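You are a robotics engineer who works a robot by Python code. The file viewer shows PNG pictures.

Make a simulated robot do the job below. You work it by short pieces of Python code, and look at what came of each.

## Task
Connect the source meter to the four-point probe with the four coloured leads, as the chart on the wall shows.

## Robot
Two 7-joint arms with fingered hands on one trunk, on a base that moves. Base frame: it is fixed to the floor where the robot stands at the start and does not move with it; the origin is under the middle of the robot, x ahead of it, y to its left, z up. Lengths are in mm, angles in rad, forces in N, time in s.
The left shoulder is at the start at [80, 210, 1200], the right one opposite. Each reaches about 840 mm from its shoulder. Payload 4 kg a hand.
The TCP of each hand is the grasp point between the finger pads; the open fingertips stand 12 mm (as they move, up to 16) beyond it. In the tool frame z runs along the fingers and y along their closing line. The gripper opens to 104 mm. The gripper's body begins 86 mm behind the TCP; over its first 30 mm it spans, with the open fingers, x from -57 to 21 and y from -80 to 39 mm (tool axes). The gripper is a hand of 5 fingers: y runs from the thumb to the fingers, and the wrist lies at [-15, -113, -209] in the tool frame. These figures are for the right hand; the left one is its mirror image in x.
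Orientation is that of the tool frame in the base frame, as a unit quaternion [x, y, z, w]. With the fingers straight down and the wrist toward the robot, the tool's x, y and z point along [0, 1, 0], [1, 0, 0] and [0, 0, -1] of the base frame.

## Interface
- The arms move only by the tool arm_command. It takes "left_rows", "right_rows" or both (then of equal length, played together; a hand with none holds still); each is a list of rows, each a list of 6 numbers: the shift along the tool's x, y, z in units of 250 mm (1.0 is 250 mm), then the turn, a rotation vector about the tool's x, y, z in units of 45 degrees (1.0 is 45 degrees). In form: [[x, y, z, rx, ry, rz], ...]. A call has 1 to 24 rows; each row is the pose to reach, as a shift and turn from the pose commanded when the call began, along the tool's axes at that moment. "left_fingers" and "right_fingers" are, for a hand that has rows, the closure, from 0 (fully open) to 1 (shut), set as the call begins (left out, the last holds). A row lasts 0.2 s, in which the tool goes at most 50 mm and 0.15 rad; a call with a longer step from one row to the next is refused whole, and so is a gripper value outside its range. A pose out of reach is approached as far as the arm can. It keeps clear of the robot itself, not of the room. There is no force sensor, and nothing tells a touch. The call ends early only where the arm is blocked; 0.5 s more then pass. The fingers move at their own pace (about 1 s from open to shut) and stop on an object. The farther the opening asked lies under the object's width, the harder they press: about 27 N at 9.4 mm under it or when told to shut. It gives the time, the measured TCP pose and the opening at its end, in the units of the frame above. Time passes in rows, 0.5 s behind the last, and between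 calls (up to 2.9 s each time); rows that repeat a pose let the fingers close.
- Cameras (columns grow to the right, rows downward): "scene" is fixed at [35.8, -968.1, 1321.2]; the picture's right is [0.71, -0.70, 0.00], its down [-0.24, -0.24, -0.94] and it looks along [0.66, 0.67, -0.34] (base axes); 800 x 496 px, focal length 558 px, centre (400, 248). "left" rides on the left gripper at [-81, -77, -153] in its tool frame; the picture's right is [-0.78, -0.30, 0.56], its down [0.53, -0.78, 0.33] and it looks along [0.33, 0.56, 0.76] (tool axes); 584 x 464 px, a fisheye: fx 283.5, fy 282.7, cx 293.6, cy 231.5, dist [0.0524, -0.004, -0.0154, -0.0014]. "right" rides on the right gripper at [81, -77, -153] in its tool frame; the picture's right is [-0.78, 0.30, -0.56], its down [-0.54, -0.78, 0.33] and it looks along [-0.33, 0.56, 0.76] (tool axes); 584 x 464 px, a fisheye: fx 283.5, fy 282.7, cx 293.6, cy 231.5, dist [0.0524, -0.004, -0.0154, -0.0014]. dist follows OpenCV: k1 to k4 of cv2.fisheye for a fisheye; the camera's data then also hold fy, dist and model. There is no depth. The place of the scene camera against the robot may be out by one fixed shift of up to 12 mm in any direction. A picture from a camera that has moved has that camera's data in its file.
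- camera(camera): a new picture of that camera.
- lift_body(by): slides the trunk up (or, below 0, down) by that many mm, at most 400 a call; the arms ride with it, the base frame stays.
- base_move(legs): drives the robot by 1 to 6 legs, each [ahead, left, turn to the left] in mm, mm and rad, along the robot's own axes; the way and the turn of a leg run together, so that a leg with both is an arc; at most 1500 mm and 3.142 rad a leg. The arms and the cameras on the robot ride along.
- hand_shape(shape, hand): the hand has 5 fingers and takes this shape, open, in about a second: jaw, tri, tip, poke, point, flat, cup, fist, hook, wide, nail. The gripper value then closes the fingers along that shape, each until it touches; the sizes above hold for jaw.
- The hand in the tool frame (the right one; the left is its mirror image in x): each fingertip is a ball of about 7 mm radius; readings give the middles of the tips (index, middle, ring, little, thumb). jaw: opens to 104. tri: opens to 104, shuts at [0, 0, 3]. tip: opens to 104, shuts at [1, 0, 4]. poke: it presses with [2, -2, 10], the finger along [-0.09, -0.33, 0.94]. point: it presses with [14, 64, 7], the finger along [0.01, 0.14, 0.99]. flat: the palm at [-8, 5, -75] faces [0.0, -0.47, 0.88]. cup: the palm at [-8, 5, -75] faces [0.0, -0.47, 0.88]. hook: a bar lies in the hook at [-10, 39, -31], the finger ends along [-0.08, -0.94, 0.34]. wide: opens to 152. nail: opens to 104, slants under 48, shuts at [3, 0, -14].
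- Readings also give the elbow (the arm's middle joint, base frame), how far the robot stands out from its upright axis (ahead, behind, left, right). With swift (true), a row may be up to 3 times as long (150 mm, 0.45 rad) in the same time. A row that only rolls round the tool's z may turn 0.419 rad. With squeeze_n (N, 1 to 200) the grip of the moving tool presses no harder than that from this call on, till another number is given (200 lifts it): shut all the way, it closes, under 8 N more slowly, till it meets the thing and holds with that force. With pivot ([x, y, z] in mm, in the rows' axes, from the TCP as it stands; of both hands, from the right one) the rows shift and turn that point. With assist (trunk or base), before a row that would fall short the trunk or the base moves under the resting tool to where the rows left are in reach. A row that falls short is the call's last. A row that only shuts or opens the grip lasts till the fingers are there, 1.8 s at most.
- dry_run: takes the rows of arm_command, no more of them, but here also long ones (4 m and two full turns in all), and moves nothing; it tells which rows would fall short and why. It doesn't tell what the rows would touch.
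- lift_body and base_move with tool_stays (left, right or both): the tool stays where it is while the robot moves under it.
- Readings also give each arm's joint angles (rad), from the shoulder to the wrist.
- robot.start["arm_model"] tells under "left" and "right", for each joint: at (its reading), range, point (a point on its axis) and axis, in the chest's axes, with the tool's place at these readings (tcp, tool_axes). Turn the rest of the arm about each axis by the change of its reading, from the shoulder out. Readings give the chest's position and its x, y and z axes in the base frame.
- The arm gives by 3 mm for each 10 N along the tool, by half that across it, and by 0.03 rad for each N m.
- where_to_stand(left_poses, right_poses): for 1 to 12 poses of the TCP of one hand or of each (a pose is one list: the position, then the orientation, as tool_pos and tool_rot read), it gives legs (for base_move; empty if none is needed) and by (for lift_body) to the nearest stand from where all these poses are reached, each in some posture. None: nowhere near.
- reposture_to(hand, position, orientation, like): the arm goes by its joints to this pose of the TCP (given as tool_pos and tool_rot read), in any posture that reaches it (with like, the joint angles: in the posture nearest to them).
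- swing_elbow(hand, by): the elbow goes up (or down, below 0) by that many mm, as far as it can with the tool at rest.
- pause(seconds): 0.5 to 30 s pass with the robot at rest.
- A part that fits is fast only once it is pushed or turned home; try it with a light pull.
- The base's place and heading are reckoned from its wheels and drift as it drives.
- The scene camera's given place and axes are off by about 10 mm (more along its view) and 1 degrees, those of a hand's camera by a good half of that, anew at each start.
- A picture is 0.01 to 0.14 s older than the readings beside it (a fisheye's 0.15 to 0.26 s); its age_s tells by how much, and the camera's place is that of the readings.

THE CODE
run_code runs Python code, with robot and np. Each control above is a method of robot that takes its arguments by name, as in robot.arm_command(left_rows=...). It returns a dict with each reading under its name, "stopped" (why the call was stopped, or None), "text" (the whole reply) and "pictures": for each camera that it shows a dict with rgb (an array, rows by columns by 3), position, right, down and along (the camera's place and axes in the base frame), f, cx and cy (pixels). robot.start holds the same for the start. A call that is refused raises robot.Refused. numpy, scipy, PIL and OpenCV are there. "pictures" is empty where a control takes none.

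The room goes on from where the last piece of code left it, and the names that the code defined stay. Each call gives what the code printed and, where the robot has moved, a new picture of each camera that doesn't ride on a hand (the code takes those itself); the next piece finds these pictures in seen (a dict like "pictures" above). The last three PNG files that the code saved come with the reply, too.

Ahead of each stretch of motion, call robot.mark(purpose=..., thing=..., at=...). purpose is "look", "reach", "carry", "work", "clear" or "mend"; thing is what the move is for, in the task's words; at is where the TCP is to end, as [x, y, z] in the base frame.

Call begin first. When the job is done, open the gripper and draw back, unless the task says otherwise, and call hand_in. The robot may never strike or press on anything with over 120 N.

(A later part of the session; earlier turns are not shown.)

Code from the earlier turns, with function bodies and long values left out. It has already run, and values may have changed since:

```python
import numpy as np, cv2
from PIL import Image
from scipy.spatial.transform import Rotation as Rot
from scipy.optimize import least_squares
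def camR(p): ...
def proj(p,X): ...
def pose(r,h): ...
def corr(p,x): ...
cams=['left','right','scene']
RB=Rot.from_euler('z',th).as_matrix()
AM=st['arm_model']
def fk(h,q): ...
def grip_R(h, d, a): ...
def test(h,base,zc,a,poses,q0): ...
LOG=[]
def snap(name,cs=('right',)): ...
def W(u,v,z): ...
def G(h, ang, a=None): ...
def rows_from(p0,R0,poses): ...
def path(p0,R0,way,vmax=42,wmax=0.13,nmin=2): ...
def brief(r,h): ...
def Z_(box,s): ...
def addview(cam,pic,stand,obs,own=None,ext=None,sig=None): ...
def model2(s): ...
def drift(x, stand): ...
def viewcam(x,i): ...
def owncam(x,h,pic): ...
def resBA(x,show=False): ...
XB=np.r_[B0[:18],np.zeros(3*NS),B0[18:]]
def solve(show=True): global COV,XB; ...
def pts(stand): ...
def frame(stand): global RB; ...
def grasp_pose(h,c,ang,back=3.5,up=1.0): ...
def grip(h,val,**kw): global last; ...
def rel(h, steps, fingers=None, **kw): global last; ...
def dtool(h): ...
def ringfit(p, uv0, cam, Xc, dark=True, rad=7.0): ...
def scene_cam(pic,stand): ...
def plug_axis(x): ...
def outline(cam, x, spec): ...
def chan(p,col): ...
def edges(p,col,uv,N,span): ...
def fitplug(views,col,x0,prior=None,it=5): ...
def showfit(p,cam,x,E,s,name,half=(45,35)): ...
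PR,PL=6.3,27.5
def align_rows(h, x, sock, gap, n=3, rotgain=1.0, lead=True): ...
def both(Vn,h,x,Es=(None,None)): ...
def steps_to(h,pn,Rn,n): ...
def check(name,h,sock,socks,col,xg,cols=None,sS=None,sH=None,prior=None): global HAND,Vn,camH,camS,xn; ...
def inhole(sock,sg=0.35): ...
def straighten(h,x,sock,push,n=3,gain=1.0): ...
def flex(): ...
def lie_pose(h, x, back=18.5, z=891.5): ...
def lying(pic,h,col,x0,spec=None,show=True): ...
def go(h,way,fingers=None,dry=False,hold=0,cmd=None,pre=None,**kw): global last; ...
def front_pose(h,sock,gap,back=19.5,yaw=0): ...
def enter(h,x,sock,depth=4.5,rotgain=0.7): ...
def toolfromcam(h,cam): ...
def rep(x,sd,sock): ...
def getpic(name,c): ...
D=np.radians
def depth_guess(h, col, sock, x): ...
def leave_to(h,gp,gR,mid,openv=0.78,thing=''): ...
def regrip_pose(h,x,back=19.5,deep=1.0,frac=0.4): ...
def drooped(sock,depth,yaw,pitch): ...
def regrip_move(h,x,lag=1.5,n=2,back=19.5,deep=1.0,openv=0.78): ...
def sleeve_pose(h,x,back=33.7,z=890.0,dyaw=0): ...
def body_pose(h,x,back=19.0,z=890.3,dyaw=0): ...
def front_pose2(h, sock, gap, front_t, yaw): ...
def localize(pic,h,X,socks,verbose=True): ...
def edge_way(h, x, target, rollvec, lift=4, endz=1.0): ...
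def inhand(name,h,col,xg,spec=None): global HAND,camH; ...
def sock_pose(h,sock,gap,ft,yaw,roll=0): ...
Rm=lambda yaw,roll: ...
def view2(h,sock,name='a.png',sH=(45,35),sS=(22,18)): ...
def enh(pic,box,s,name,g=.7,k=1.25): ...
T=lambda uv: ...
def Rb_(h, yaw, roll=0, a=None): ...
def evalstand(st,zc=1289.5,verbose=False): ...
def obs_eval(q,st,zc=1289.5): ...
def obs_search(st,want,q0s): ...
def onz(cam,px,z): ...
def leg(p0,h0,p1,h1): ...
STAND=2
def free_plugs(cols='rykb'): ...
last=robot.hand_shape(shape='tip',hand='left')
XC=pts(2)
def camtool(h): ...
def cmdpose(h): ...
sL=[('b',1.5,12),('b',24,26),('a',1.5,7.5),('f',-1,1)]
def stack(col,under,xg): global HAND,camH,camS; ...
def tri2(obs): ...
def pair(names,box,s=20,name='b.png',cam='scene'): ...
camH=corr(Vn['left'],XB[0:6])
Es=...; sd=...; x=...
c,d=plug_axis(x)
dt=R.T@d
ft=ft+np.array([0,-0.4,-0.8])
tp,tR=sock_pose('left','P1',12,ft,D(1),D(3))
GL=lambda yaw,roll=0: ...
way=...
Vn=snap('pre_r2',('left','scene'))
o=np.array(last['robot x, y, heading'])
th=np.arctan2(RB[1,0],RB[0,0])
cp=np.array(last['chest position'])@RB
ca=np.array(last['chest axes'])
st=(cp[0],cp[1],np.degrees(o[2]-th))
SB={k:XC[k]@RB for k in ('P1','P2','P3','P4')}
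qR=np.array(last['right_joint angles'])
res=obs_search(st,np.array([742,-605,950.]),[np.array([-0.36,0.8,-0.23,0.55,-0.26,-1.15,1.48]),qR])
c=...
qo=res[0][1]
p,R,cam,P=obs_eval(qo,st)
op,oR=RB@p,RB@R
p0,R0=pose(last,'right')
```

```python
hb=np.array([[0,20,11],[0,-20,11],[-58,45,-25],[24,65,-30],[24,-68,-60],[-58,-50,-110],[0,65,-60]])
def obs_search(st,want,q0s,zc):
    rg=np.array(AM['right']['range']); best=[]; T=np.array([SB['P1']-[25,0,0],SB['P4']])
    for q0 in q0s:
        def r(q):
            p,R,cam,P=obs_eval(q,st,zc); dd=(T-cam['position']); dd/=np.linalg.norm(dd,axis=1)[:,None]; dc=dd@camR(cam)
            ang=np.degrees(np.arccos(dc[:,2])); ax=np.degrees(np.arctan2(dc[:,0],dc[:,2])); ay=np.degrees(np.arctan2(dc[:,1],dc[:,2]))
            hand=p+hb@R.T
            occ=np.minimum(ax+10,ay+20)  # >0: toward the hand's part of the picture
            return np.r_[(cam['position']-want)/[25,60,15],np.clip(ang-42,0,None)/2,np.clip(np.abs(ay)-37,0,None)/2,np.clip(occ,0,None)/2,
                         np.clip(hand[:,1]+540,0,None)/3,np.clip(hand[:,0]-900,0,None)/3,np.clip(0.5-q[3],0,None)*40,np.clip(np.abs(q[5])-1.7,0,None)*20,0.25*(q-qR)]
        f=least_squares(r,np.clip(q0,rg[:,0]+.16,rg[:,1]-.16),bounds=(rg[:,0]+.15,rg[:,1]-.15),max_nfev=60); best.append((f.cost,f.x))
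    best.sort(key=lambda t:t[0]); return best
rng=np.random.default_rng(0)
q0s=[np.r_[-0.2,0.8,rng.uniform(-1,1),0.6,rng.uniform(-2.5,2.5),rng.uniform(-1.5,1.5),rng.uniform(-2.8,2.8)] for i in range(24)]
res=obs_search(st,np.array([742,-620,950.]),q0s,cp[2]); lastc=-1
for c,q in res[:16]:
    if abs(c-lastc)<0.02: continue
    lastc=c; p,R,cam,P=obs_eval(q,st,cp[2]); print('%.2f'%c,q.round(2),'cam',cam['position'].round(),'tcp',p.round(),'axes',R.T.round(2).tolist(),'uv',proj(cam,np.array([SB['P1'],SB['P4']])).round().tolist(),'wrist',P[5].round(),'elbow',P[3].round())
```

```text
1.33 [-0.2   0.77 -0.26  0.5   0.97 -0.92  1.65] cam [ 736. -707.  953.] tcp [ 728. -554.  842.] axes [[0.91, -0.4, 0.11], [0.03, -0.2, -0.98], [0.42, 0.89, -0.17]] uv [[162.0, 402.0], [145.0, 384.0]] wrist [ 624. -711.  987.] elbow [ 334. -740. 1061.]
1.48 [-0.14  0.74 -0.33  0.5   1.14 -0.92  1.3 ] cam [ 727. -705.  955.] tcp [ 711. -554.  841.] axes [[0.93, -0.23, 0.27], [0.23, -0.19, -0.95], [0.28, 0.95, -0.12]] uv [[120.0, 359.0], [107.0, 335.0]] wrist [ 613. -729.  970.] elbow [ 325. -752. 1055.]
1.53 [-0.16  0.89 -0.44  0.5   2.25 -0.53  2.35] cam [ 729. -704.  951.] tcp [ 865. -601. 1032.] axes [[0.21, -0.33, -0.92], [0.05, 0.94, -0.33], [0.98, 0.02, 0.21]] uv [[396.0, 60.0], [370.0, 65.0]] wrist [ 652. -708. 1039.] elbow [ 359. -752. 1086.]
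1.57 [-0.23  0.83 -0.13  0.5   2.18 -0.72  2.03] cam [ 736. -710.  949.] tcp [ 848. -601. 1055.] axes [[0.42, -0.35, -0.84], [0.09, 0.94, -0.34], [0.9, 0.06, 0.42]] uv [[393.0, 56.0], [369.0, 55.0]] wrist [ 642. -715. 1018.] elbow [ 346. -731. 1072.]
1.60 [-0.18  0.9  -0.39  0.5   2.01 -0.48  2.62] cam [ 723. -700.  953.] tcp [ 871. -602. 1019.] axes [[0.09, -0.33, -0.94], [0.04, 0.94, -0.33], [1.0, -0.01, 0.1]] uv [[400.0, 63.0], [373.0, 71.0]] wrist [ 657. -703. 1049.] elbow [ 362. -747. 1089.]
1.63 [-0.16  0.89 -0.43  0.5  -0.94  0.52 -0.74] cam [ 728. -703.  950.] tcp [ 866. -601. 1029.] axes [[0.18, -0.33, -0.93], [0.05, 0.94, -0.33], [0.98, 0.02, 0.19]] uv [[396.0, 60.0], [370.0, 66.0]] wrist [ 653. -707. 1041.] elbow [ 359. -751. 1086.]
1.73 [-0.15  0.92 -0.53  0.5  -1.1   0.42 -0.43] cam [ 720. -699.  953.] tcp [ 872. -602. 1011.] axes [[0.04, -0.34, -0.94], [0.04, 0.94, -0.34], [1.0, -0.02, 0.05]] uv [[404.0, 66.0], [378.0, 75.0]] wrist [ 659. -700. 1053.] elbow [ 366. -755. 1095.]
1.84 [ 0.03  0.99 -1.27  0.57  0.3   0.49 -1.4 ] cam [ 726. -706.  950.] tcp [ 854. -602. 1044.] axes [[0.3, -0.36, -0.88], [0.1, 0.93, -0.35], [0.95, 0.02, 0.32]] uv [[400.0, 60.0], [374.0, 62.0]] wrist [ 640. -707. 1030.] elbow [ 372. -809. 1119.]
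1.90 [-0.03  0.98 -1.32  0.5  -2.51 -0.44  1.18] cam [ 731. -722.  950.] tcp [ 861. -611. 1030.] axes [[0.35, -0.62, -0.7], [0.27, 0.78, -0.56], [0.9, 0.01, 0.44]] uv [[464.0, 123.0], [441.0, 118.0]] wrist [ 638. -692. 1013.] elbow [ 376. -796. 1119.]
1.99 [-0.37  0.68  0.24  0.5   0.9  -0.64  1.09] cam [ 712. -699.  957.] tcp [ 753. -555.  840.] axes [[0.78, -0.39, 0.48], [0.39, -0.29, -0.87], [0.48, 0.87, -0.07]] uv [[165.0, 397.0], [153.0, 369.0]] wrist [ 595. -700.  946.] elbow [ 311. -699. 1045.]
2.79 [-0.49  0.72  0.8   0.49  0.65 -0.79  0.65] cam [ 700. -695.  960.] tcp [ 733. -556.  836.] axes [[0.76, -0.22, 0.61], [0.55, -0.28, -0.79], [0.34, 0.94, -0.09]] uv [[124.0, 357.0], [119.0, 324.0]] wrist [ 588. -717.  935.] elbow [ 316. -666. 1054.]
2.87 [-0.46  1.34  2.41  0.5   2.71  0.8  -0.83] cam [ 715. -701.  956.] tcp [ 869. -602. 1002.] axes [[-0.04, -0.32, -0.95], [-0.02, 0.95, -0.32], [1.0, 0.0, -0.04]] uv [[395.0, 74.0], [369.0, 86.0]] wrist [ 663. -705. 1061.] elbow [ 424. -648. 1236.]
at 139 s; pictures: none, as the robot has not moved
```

```python
camH,ob=localize(Vn['left'],'left',XC,['P1','P2','P3']); camS=scene_cam(Vn['scene'],STAND)
obS={k:ringfit(Vn['scene'],proj(camS,XC[k]),camS,XC[k],dark=False,rad=8.3)[0]-proj(camS,XC[k]) for k in ('P1','P2','P3','P4')}; print(obS)
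HAND='left'
pt,Rt=toolfromcam('left',camH); print('tool',pt@RB); print('prior front',(pt+Rt@ft)@RB)
xg=np.r_[(pt+Rt@ft)@RB,D(2),0]
for z in (916,918,920,922,924):
  for pit in (0,6):
    x,sd,Es,f=fitplug([(Vn['left'],camH,sL,0.3,2.5)],'r',np.r_[xg[:2],z,xg[3],D(pit)],prior=lambda y:[(y[2]-z)*20,(y[4]-D(pit))*500]); c,d=plug_axis(x)
    print(z,pit,x[:3].round(1),'yaw %.1f'%np.degrees(x[3]),'cost %.1f'%f.cost,'tip',((c+14*d)@RB).round(1),'scene tip',proj(camS,c+14*d).round(1),'front',proj(camS,c).round(1),'rear',proj(camS,c-PL*d).round(1),'tool',(Rt.T@(c-19*d-pt)).round(1))
enh(Vn['scene'],(452,308,500,340),32,'a.png',g=.55,k=1.2)
print(SB['P1'])
```

```text
cam corr [ 4.69  3.17  1.96 -0.4   0.15 -0.24] res px [-0.28  3.24 -0.01 -2.75  0.68  0.2 ]
{'P1': array([-0.08, -0.19]), 'P2': array([-0.03,  0.08]), 'P3': array([-0.1 , -0.08]), 'P4': array([-0.12,  0.03])}
tool [ 792.77 -236.99  913.64]
prior front [ 811.96 -235.36  915.39]
916 0 [ 812.  -234.6  916. ] yaw 3.6 cost 2.8 tip [ 826.  -233.7  916. ] scene tip [484.9 324.4] front [477.8 326.3] rear [463.4 330.2] tool [-1.3  1.3 -1.9]
916 6 [ 812.6 -234.6  916. ] yaw 0.2 cost 3.2 tip [ 826.6 -234.5  917.5] scene tip [485.5 323.7] front [478.1 326.2] rear [463.2 331.3] tool [-1.   2.3  0.3]
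918 0 [ 811.7 -235.7  918. ] yaw 3.8 cost 6.3 tip [ 825.7 -234.8  918. ] scene tip [485.2 323.6] front [478.  325.5] rear [463.7 329.4] tool [-2.1  0.3 -3.8]
918 6 [ 812.4 -235.7  918. ] yaw 0.4 cost 6.4 tip [ 826.3 -235.6  919.5] scene tip [485.8 322.9] front [478.4 325.4] rear [463.5 330.5] tool [-1.7  1.3 -1.7]
920 0 [ 811.5 -236.8  920. ] yaw 3.8 cost 10.5 tip [ 825.5 -235.8  920. ] scene tip [485.5 322.7] front [478.4 324.7] rear [464.  328.6] tool [-2.8 -0.7 -5.8]
920 6 [ 812.1 -236.7  920. ] yaw 0.5 cost 10.9 tip [ 826.  -236.6  921.5] scene tip [486.1 322. ] front [478.7 324.6] rear [463.8 329.7] tool [-2.5  0.3 -3.6]
922 0 [ 811.2 -237.9  922. ] yaw 4.1 cost 15.2 tip [ 825.2 -236.9  922. ] scene tip [485.8 321.9] front [478.7 323.9] rear [464.3 327.8] tool [-3.5 -1.8 -7.7]
922 6 [ 811.9 -237.9  922. ] yaw 0.6 cost 15.9 tip [ 825.8 -237.7  923.5] scene tip [486.5 321.2] front [479.  323.8] rear [464.1 328.9] tool [-3.2 -0.8 -5.6]
924 0 [ 811. -239.  924.] yaw 4.0 cost 20.2 tip [ 825. -238.  924.] scene tip [486.1 321.1] front [479.  323.1] rear [464.6 327. ] tool [-4.3 -2.8 -9.6]
924 6 [ 811.6 -239.   924. ] yaw 0.6 cost 20.6 tip [ 825.6 -238.8  925.5] scene tip [486.8 320.4] front [479.3 323. ] rear [464.4 328.1] tool [-3.9 -1.8 -7.5]
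[ 833.53 -235.46  919.63]
at 139 s; pictures: a.png
```

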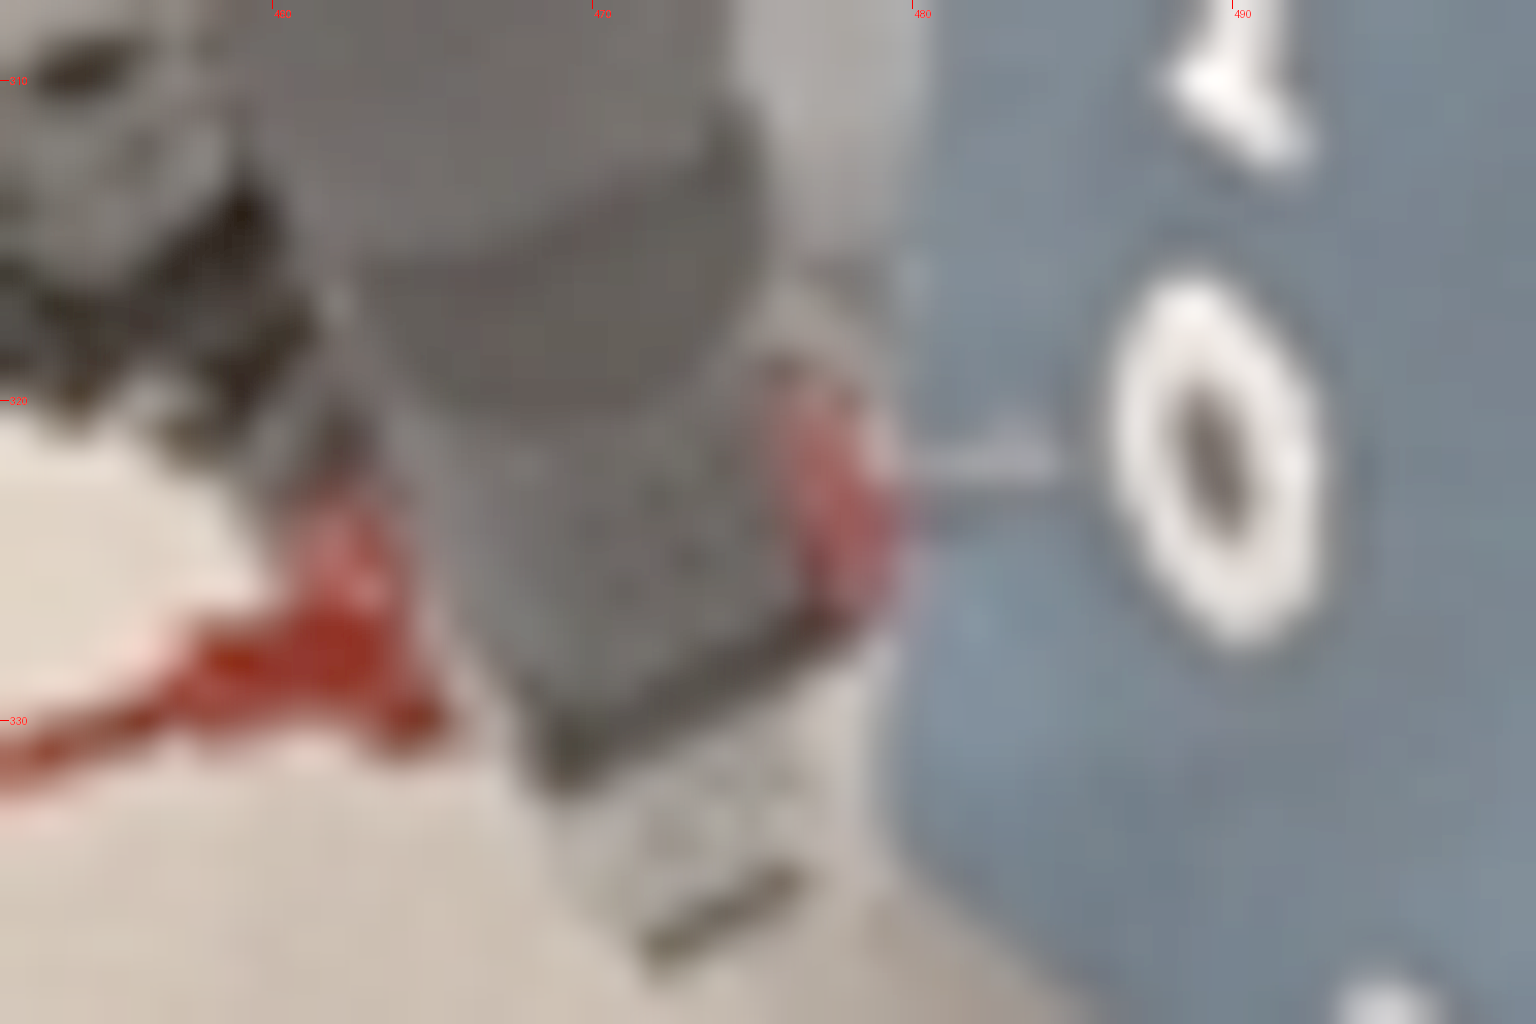

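```python
from scipy import ndimage as ndi
def ringblob(pic,cam,X,rad=8.4,show=False):
    a=np.linspace(0,2*np.pi,48,endpoint=False)[:,None]; ring=lambda r:proj(cam,X+r*(np.cos(a)*RB[:,1]+np.sin(a)*np.array([0,0,1.])))
    e=ring(rad); c0=proj(cam,X); x0,y0=np.maximum((e.min(0)-6).astype(int),0); x1,y1=(e.max(0)+7).astype(int)
    I=pic['rgb'][y0:y1,x0:x1].astype(float)[...,:2].mean(2); s=6; J=ndi.zoom(I,s,order=3,grid_mode=True,mode='nearest')
    bg=np.median(I); hi=np.percentile(I,98); M=J>(bg+hi)/2; L,n=ndi.label(M); best=None
    for i in range(1,n+1):
        F=ndi.binary_fill_holes(L==i); yy,xx=np.nonzero(F); c=np.array([xx.mean(),yy.mean()]); c=(c+.5)/s-.5+[x0,y0]; sc=np.linalg.norm(c-c0)+(20 if F.sum()<s*s*12 else 0)
        if best is None or sc<best[0]: best=(sc,c,F.sum()/s/s)
    x,y=e.T; cr=x*np.roll(y,-1)-np.roll(x,-1)*y; Ar=cr.sum()/2; cen=np.array([((x+np.roll(x,-1))*cr).sum(),((y+np.roll(y,-1))*cr).sum()])/(6*Ar)
    if show: print('  area',best[2],abs(Ar),'shift',best[1]-cen)
    return best[1]-(cen-c0)
def localize(pic,h,X,socks,verbose=True,ps=1.0):
    c=cams.index(h); q0=corr(pic,XB[6*c:6*c+6])
    if not socks: return q0,{}
    ob={k:ringblob(pic,q0,X[k],show=verbose) for k in socks}
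    def r(e):
        qq=corr(q0,e); return np.r_[e[:3]/ps,e[3:]/0.002,np.concatenate([(proj(qq,X[k])-ob[k])/0.25 for k in socks])]
    f=least_squares(r,np.zeros(6),x_scale=[1,1,1,.003,.003,.003]); q=corr(q0,f.x)
    if verbose: print('cam shift',(q['position']-q0['position'])@RB,np.degrees(f.x[3:]),'res px',f.fun[6:]*.25)
    return q,ob
camH,ob=localize(Vn['left'],'left',XC,['P1','P2','P3'])
def table(col,ft,zs=(916,918,920,922),pits=(0,6)):
    pt,Rt=toolfromcam('left',camH); print('tool',pt@RB,'prior front',(pt+Rt@ft)@RB); xg=np.r_[(pt+Rt@ft)@RB,D(2),0]
    for z in zs:
      for pit in pits:
        x,sd,Es,f=fitplug([(Vn['left'],camH,sL,0.3,2.5)],col,np.r_[xg[0],xg[1]-(z-xg[2])*.5,z,xg[3],D(pit)],prior=lambda y:[(y[2]-z)*20,(y[4]-D(pit))*500]); c,d=plug_axis(x)
        print(z,pit,x[:3].round(1),'yaw %.1f'%np.degrees(x[3]),'cost %.1f'%f.cost,'tip',((c+14*d)@RB).round(1),'scene tip',proj(camS,c+14*d).round(1),'front',proj(camS,c).round(1),'rear',proj(camS,c-PL*d).round(1),'sleeve',proj(camS,c-37*d).round(1),'tool',(Rt.T@(c-19*d-pt)).round(1))
table('r',ft)
```

```text
area 114.25 121.35009322350379 shift [-7.27 -1.32]
  area 151.63888888888889 163.55951727031788 shift [-7.67 -2.39]
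  area 177.7777777777778 192.30982116927044 shift [-7.9  -3.41]
cam shift [ 2.73 -3.15  1.35] [0.01 0.24 0.11] res px [ 0.36 -0.21  0.01 -0.05 -0.17  0.26]
tool [ 792.43 -236.56  919.67] prior front [ 811.62 -235.08  921.42]
916 0 [ 812.5 -231.1  916. ] yaw 2.4 cost 3.4 tip [ 826.4 -230.5  916. ] scene tip [484.  323.5] front [476.8 325.3] rear [462.3 329. ] sleeve [457.2 330.3] tool [0.9 4.4 4. ]
916 6 [ 813.1 -231.1  916. ] yaw -1.1 cost 5.6 tip [ 827.  -231.4  917.5] scene tip [484.7 322.8] front [477.2 325.2] rear [462.1 330.1] sleeve [456.8 331.8] tool [1.2 5.5 6.1]
918 0 [ 812.2 -232.2  918. ] yaw 2.7 cost 1.3 tip [ 826.2 -231.5  918. ] scene tip [484.3 322.6] front [477.1 324.5] rear [462.6 328.2] sleeve [457.5 329.5] tool [0.1 3.4 2. ]
918 6 [ 812.8 -232.2  918. ] yaw -0.9 cost 3.0 tip [ 826.8 -232.4  919.5] scene tip [485. 322.] front [477.4 324.4] rear [462.4 329.3] sleeve [457.1 331. ] tool [0.4 4.4 4.2]
920 0 [ 811.9 -233.3  920. ] yaw 2.9 cost 0.9 tip [ 825.9 -232.5  920. ] scene tip [484.6 321.8] front [477.4 323.7] rear [462.9 327.4] sleeve [457.8 328.8] tool [-0.6  2.3  0.1]
920 6 [ 812.6 -233.2  920. ] yaw -0.6 cost 2.0 tip [ 826.5 -233.4  921.5] scene tip [485.3 321.1] front [477.7 323.6] rear [462.7 328.5] sleeve [457.4 330.3] tool [-0.3  3.4  2.2]
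922 0 [ 811.7 -234.3  922. ] yaw 3.2 cost 2.8 tip [ 825.6 -233.5  922. ] scene tip [484.9 321. ] front [477.7 322.9] rear [463.2 326.6] sleeve [458.1 328. ] tool [-1.3  1.3 -1.8]
922 6 [ 812.3 -234.3  922. ] yaw -0.3 cost 3.2 tip [ 826.2 -234.4  923.5] scene tip [485.5 320.3] front [478.  322.8] rear [463.  327.7] sleeve [457.7 329.5] tool [-1.   2.3  0.3]
at 139 s; pictures: none, as the robot has not moved
```

```python
xn=np.array([811.9,-233.5,920.4,D(3),0])
def align_rows(h,x,sock,gap,n=3,rotgain=1.0,lead=True):
    c,d=plug_axis(x); tip=c+14*d; p,R=toolfromcam(h,camH); U=RB[:,0]
    w=np.cross(d,U); nw=np.linalg.norm(w); w=w/max(nw,1e-9)*np.arcsin(nw)*rotgain
    Rw=Rot.from_rotvec(w).as_matrix(); pn=sock-gap*U+Rw@(p-tip); dp=(pn-p)@RB; wb=w@RB
    print('align',dp,np.degrees(wb)); return [np.r_[dp,wb]]
robot.mark(purpose='carry',thing='red lead into probe socket 1',at=list(pose(last,'left')[0]+RB@[12,-1,-1]))
enter('left',xn,'P1',depth=4,rotgain=.6)
Vn=snap('in_r2',('left','scene'))
camH,ob=localize(Vn['left'],'left',XC,['P2','P3']); table('r',ft,zs=(918,920,922),pits=(0,))
view2('left','P1')
```

```text
align [11.54 -1.64 -0.77] [ 0.   0.  -1.8]
t 139.7 stopped None | tcp(bench) [ 800.36 -236.35  915.9 ] open 9.1 q [-0.314, 0.763, 0.944, 1.093, -1.237, -1.044, 1.641] elbow [ 396.68 -439.16 1064.2 ] chest z 1288.9
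  tips [-0.8, 11.5, 3.4] [-1.0, -11.2, 2.5]
  moved [10.55 -2.17 -1.3 ]
  chest [-64.1, -513.7, 1288.9] [   1.8   -1.5 1000. ]
  area 134.66666666666666 126.60182095260097 shift [-2.94 -2.42]
  area 159.69444444444443 150.59028947532352 shift [-2.55 -1.77]
cam shift [ 1.05 -1.4  -1.27] [-0.04  0.06  0.01] res px [ 0.17  0.15 -0.11 -0.11]
tool [ 802.52 -238.03  916.23] prior front [ 821.76 -237.08  917.82]
918 0 [ 821.5 -235.2  918. ] yaw 4.0 cost 1.6 tip [ 835.4 -234.2  918. ] scene tip [490.2 322.3] front [483.1 324.2] rear [468.9 328.1] sleeve [463.9 329.4] tool [-0.8  1.6 -1.5]
920 0 [ 821.2 -236.3  920. ] yaw 4.2 cost 4.4 tip [ 835.2 -235.3  920. ] scene tip [490.4 321.4] front [483.4 323.4] rear [469.2 327.3] sleeve [464.2 328.6] tool [-1.5  0.6 -3.4]
922 0 [ 820.9 -237.3  922. ] yaw 4.5 cost 8.4 tip [ 834.9 -236.2  922. ] scene tip [490.7 320.6] front [483.7 322.5] rear [469.6 326.5] sleeve [464.6 327.9] tool [-2.2 -0.5 -5.4]
at 140 s; pictures: scene, a.png
```

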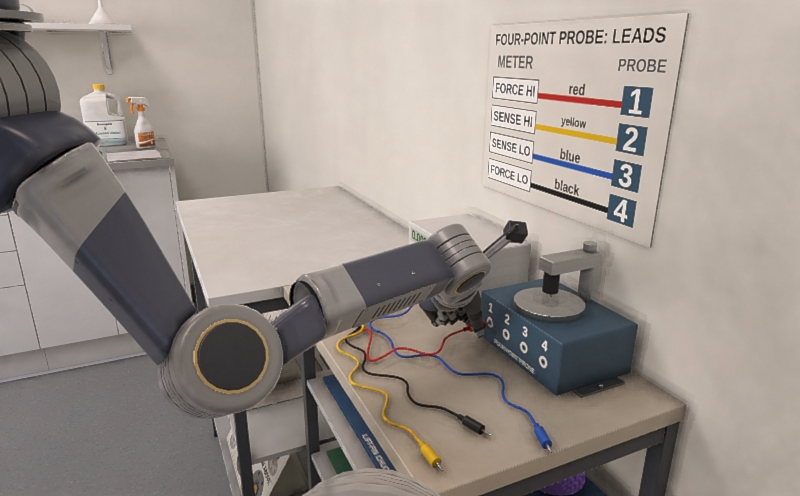

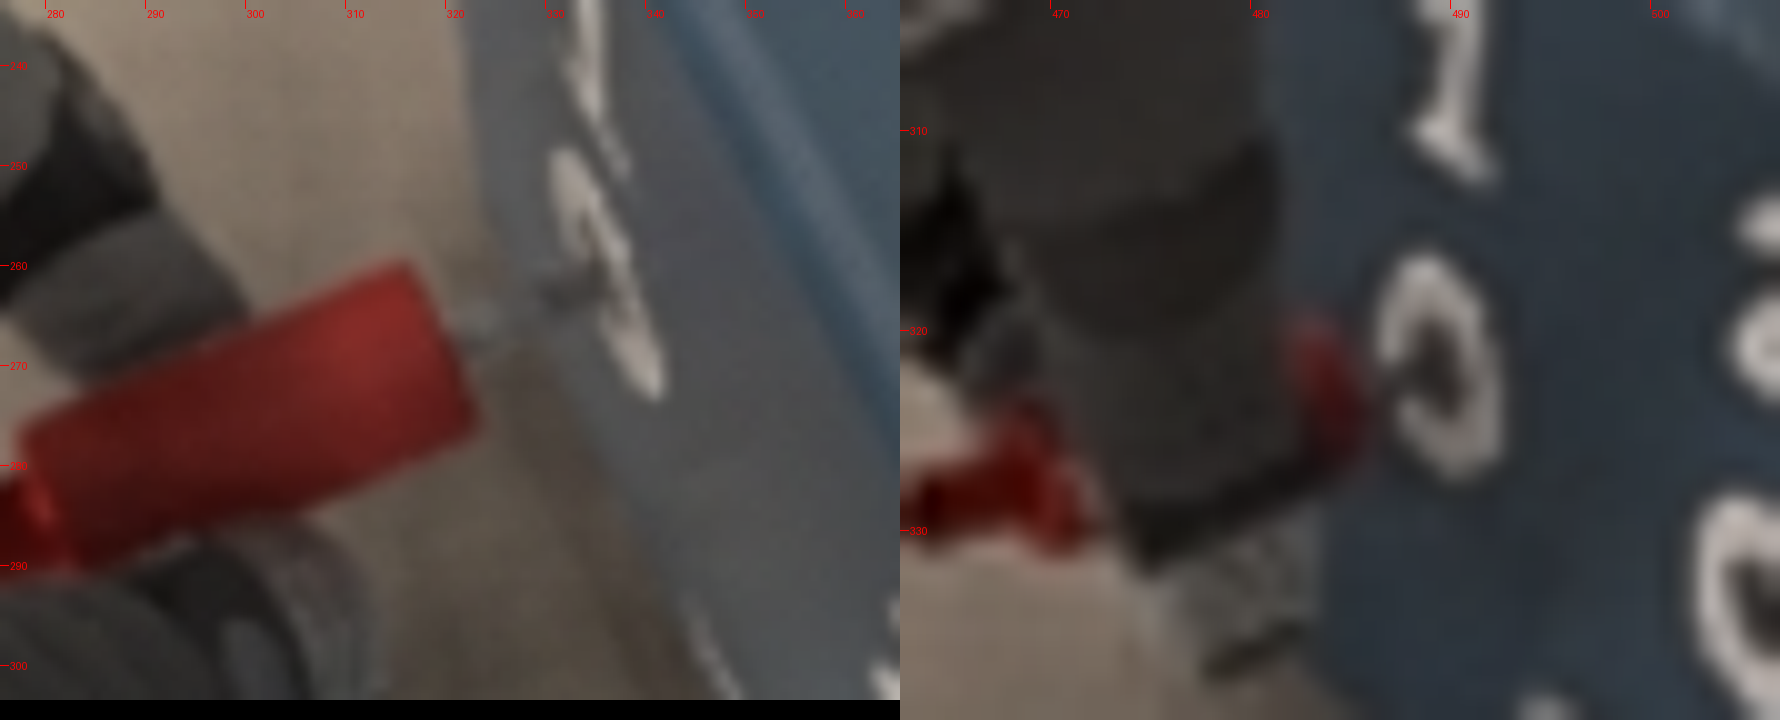

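```python
robot.mark(purpose='work',thing='red lead, press into probe socket 1',at=list(pose(last,'left')[0]+RB@[12,0,0]))
rel('left',[(0,0.5,0,0,0,D(-0.8)),(4,0.6,0.1,0,0,D(-1)),(9,0.5,0.2,0,0,D(-0.8)),(13,0.3,0.3,0,0,D(-0.5))],fingers=1.0,squeeze_n=20); flex()
Vn=snap('push_r2',('left','scene'))
view2('left','P1'); Image.fromarray(Vn['left']['rgb']).resize((1168,928),Image.BICUBIC).save('b.png')
```

```text
t 141.0 stopped None | tcp(bench) [ 809.49 -234.57  911.6 ] open 7.8 q [-0.279, 0.78, 0.927, 1.037, -1.253, -1.019, 1.656] elbow [ 409.23 -434.45 1068.2 ] chest z 1289.1
  tips [-2.6, 7.2, 3.2] [0.9, -6.3, 0.9]
  moved [ 9.13  1.78 -4.3 ]
  chest [-65.4, -513.3, 1289.1] [   1.4   -1.1 1000. ]
at 141 s; pictures: scene, a.png, b.png
```

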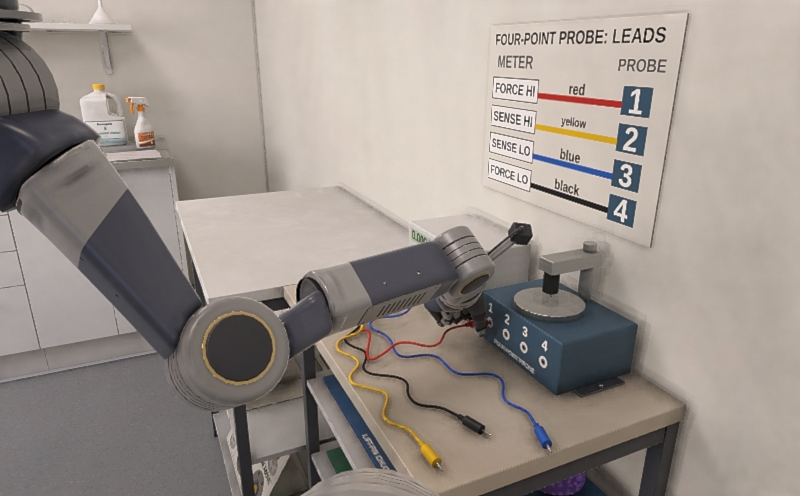

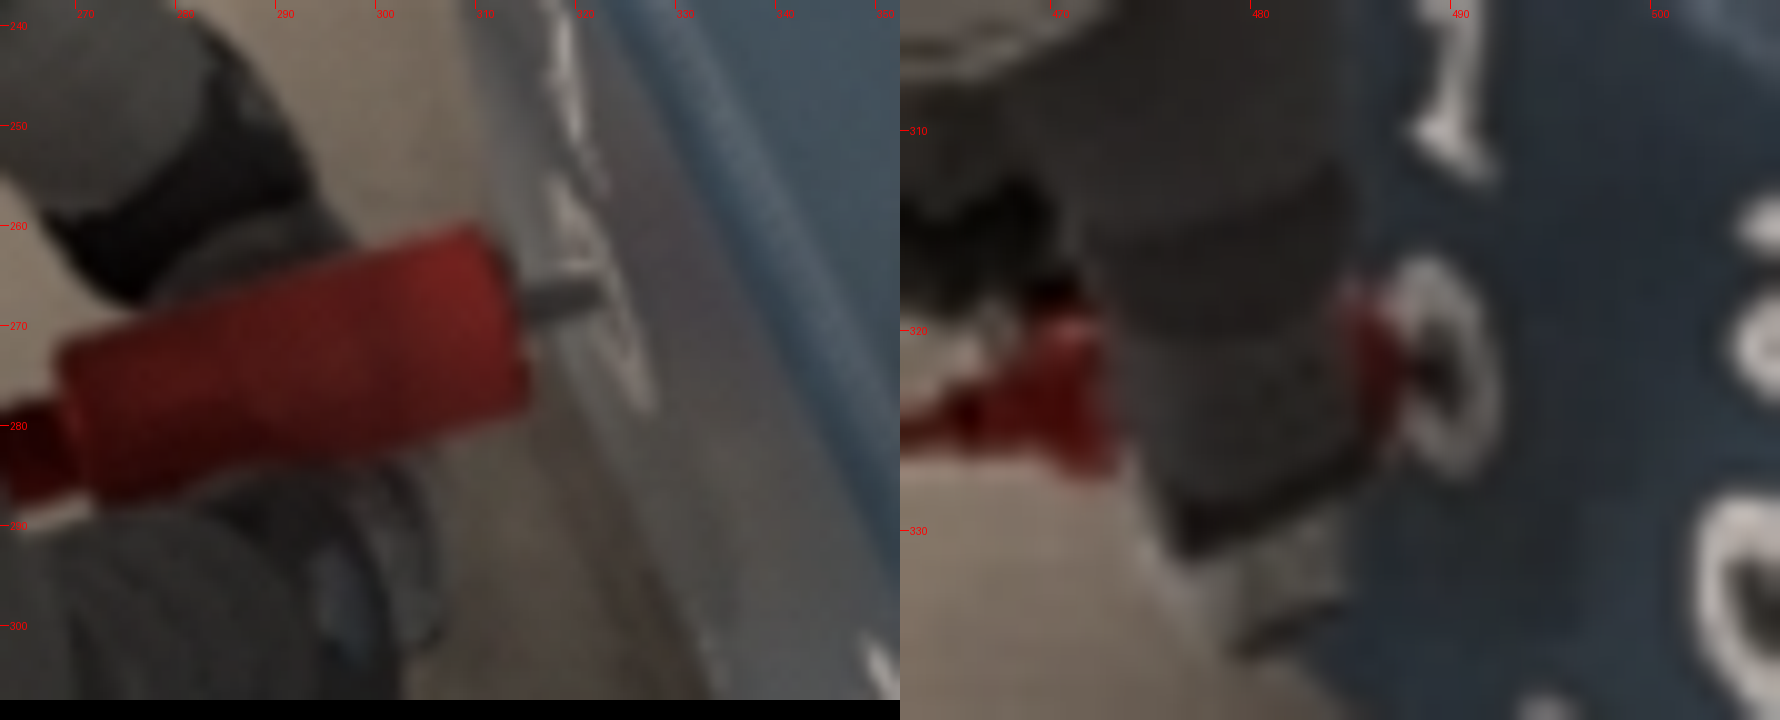

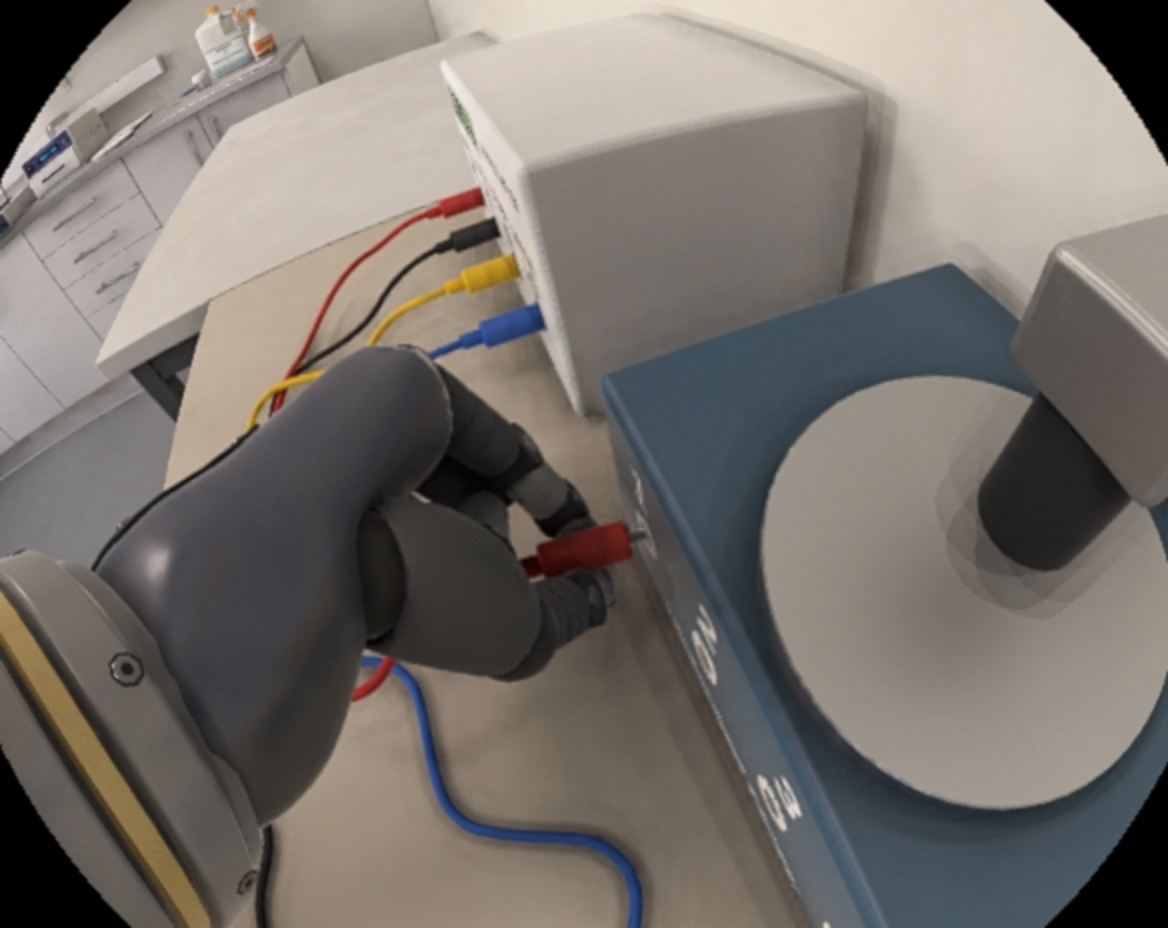

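```python
robot.mark(purpose='mend',thing='red lead at probe socket 1 (fresh grip)',at=list(pose(last,'left')[0]+RB@[-5,0,7]))
rel('left',[(-3,0.5,-1),(-7,1.4,1.5),(-9.4,1.7,3,0,0,D(-1))],fingers=0.82); flex()
Vn=snap('re_r2',('left','scene'))
camH,ob=localize(Vn['left'],'left',XC,['P2','P3']); HAND='left'; camS=scene_cam(Vn['scene'],STAND)
sLo=[('b',1.5,26),('a',1.5,8),('f',-1,1)]
def held_in(col,sock,gap,spec=None,pit=0,sp=100):
    xg=np.r_[XC[sock]@RB-[gap,0,0],0,D(pit)]; ih=inhole(sock)
    x,sd,Es,f=fitplug([(Vn['left'],camH,spec or sLo,0.3,2.5)],col,xg,prior=lambda y:ih(y)+[(y[4]-D(pit))*sp]); rep(x,sd,XC[sock]); both(Vn,'left',x,Es+[None]); return x
xn=held_in('r','P1',6)
```

```text
t 142.6 stopped None | tcp(bench) [ 802.14 -233.91  918.2 ] open 19.2 q [-0.307, 0.756, 0.939, 1.108, -1.208, -1.021, 1.599] elbow [ 398.99 -439.07 1062.8 ] chest z 1290.3
  tips [0.1, 12.7, 2.2] [1.2, -12.7, 0.6]
  moved [-7.35  0.66  6.6 ]
  chest [-64.0, -514.3, 1290.3] [   2.    -1.7 1000. ]
  area 126.94444444444444 126.09639246026927 shift [-5.44 -2.31]
  area 153.08333333333334 147.9261579453305 shift [-5.37 -1.76]
cam shift [ 2.16 -2.07 -0.86] [-0.05  0.11 -0.02] res px [ 0.15  0.13 -0.05 -0.09]
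front [ 826.94 -234.84  919.69] yaw/pitch deg [-2.95 -0.08] sd [0.11 0.1  0.15] [0.46 0.57]
  socket-tip [-7.39  0.1  -0.04]
  in hand: pinch 18.5 behind front, plug 2.0 deep, 3.0 to finger side; dir [-0.88 -0.01  0.47] | tool by camera - reading [ 4.43 -2.    0.99]
at 143 s; pictures: scene, a.png
```

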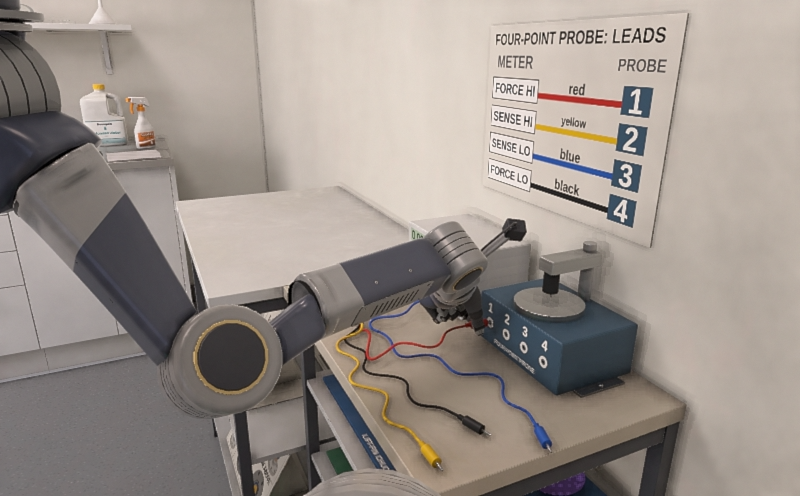

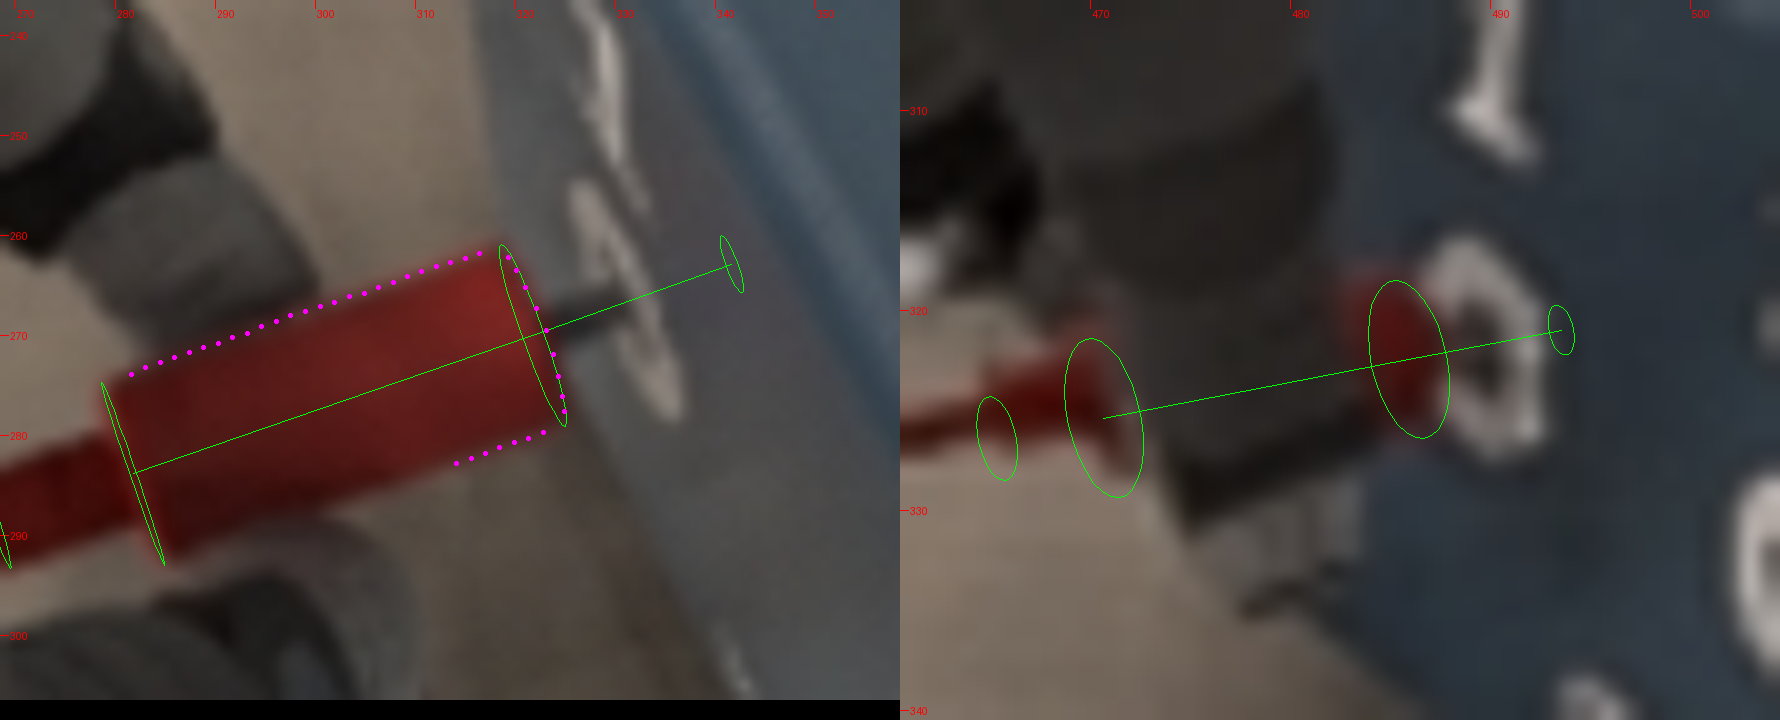

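```python
Vn=snap('re_r2b',('left','scene')); r=LOG[-1][3]; print({k:r[k] for k in r if k.startswith('left_') })
pair(['re_r2','re_r2b'],(262,240,347,310),10,'a.png','left'); pair(['re_r2','re_r2b'],(456,305,498,341),20,'b.png')
```

```text
{}
at 143 s; pictures: a.png, b.png
```

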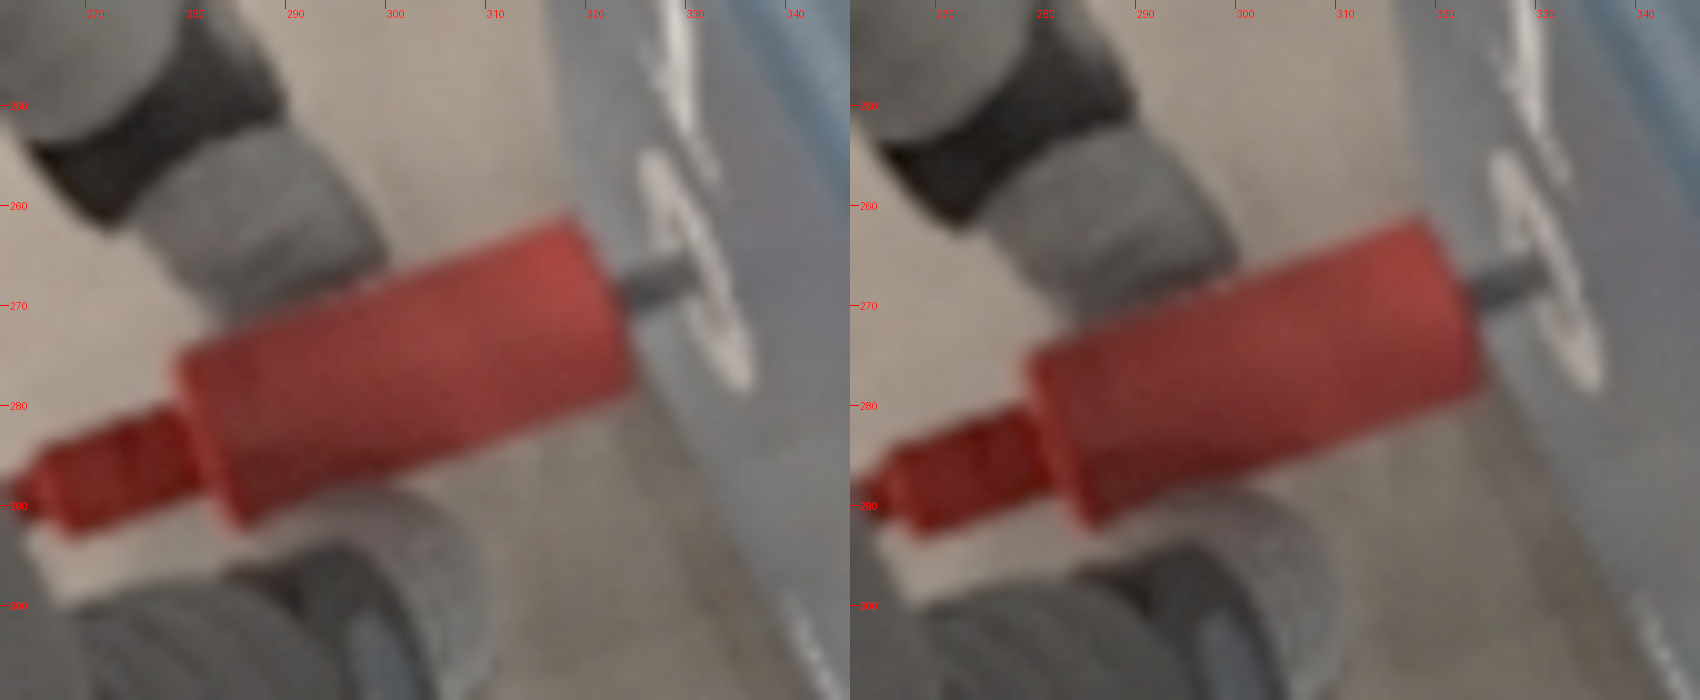

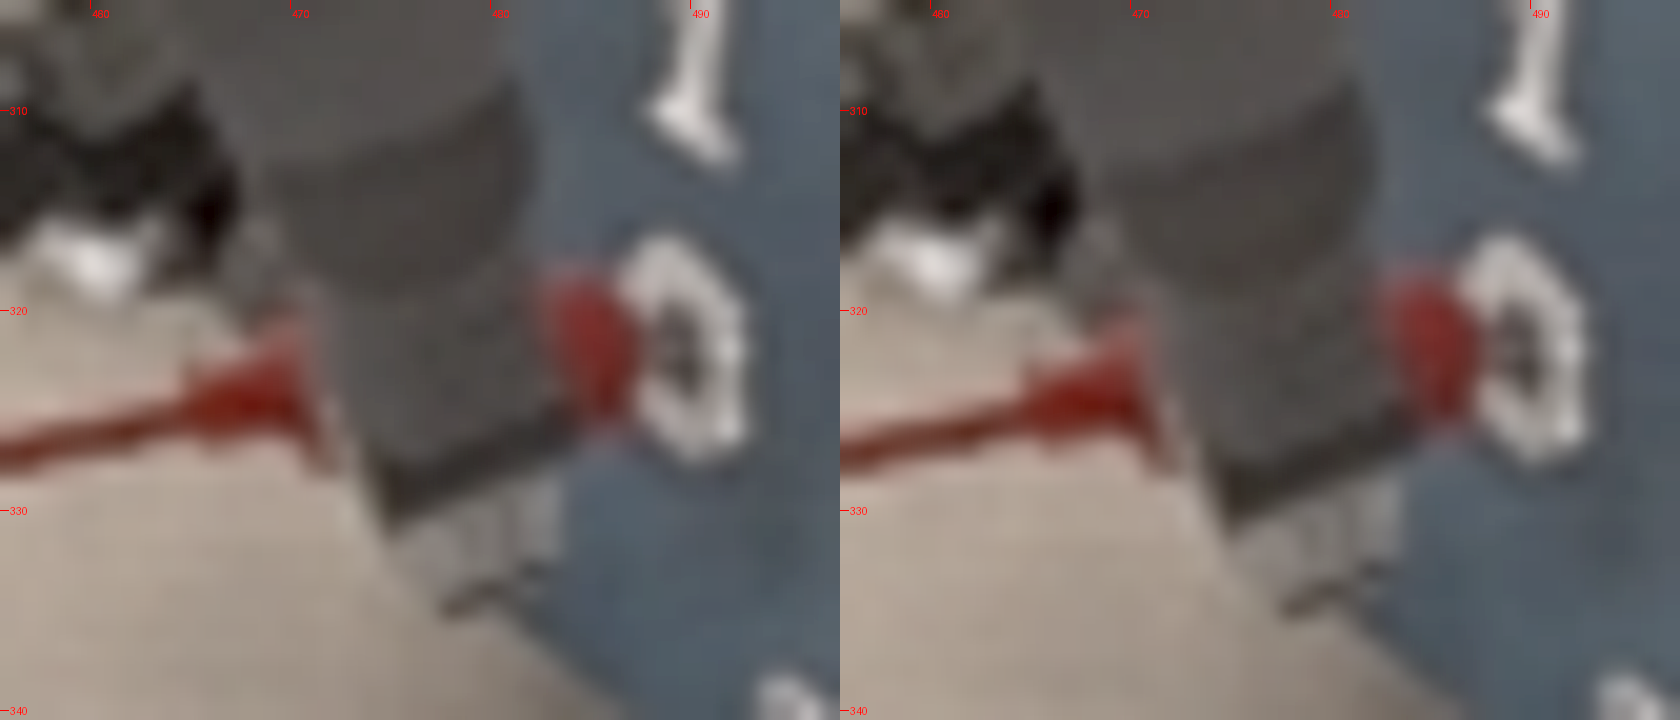

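```python
robot.mark(purpose='work',thing='red lead, press into probe socket 1',at=list(pose(last,'left')[0]+RB@[7,0,1]))
rel('left',[(-2,0,2)])
rel('left',[(0,0,0),(0,0,0),(2,-0.4,-0.8),(6,-0.8,-1.2,0,0,D(.5)),(9,-1.1,-1.2,0,0,D(1))],fingers=1.0,squeeze_n=20); flex()
Vn=snap('push_r3',('left','scene'))
view2('left','P1')
```

```text
t 143.2 stopped None | tcp(bench) [ 800.39 -234.96  919.3 ] open 18.0 q [-0.314, 0.752, 0.942, 1.121, -1.203, -1.026, 1.593] elbow [ 394.76 -439.74 1061.7 ] chest z 1290.3
  tips [0.1, 12.7, 2.2] [1.2, -11.3, 2.3]
  moved [-1.75 -1.05  1.1 ]
t 144.7 stopped None | tcp(bench) [ 805.59 -234.05  918.  ] open 14.6 q [-0.29, 0.778, 0.929, 1.065, -1.241, -1.04, 1.644] elbow [ 404.6  -435.16 1068.6 ] chest z 1290.3
  tips [-1.4, 10.3, 1.6] [3.4, -8.7, 1.0]
  moved [ 5.2  0.9 -1.3]
  chest [-66.4, -513.1, 1290.3] [   0.7   -1.2 1000. ]
at 145 s; pictures: scene, a.png
```

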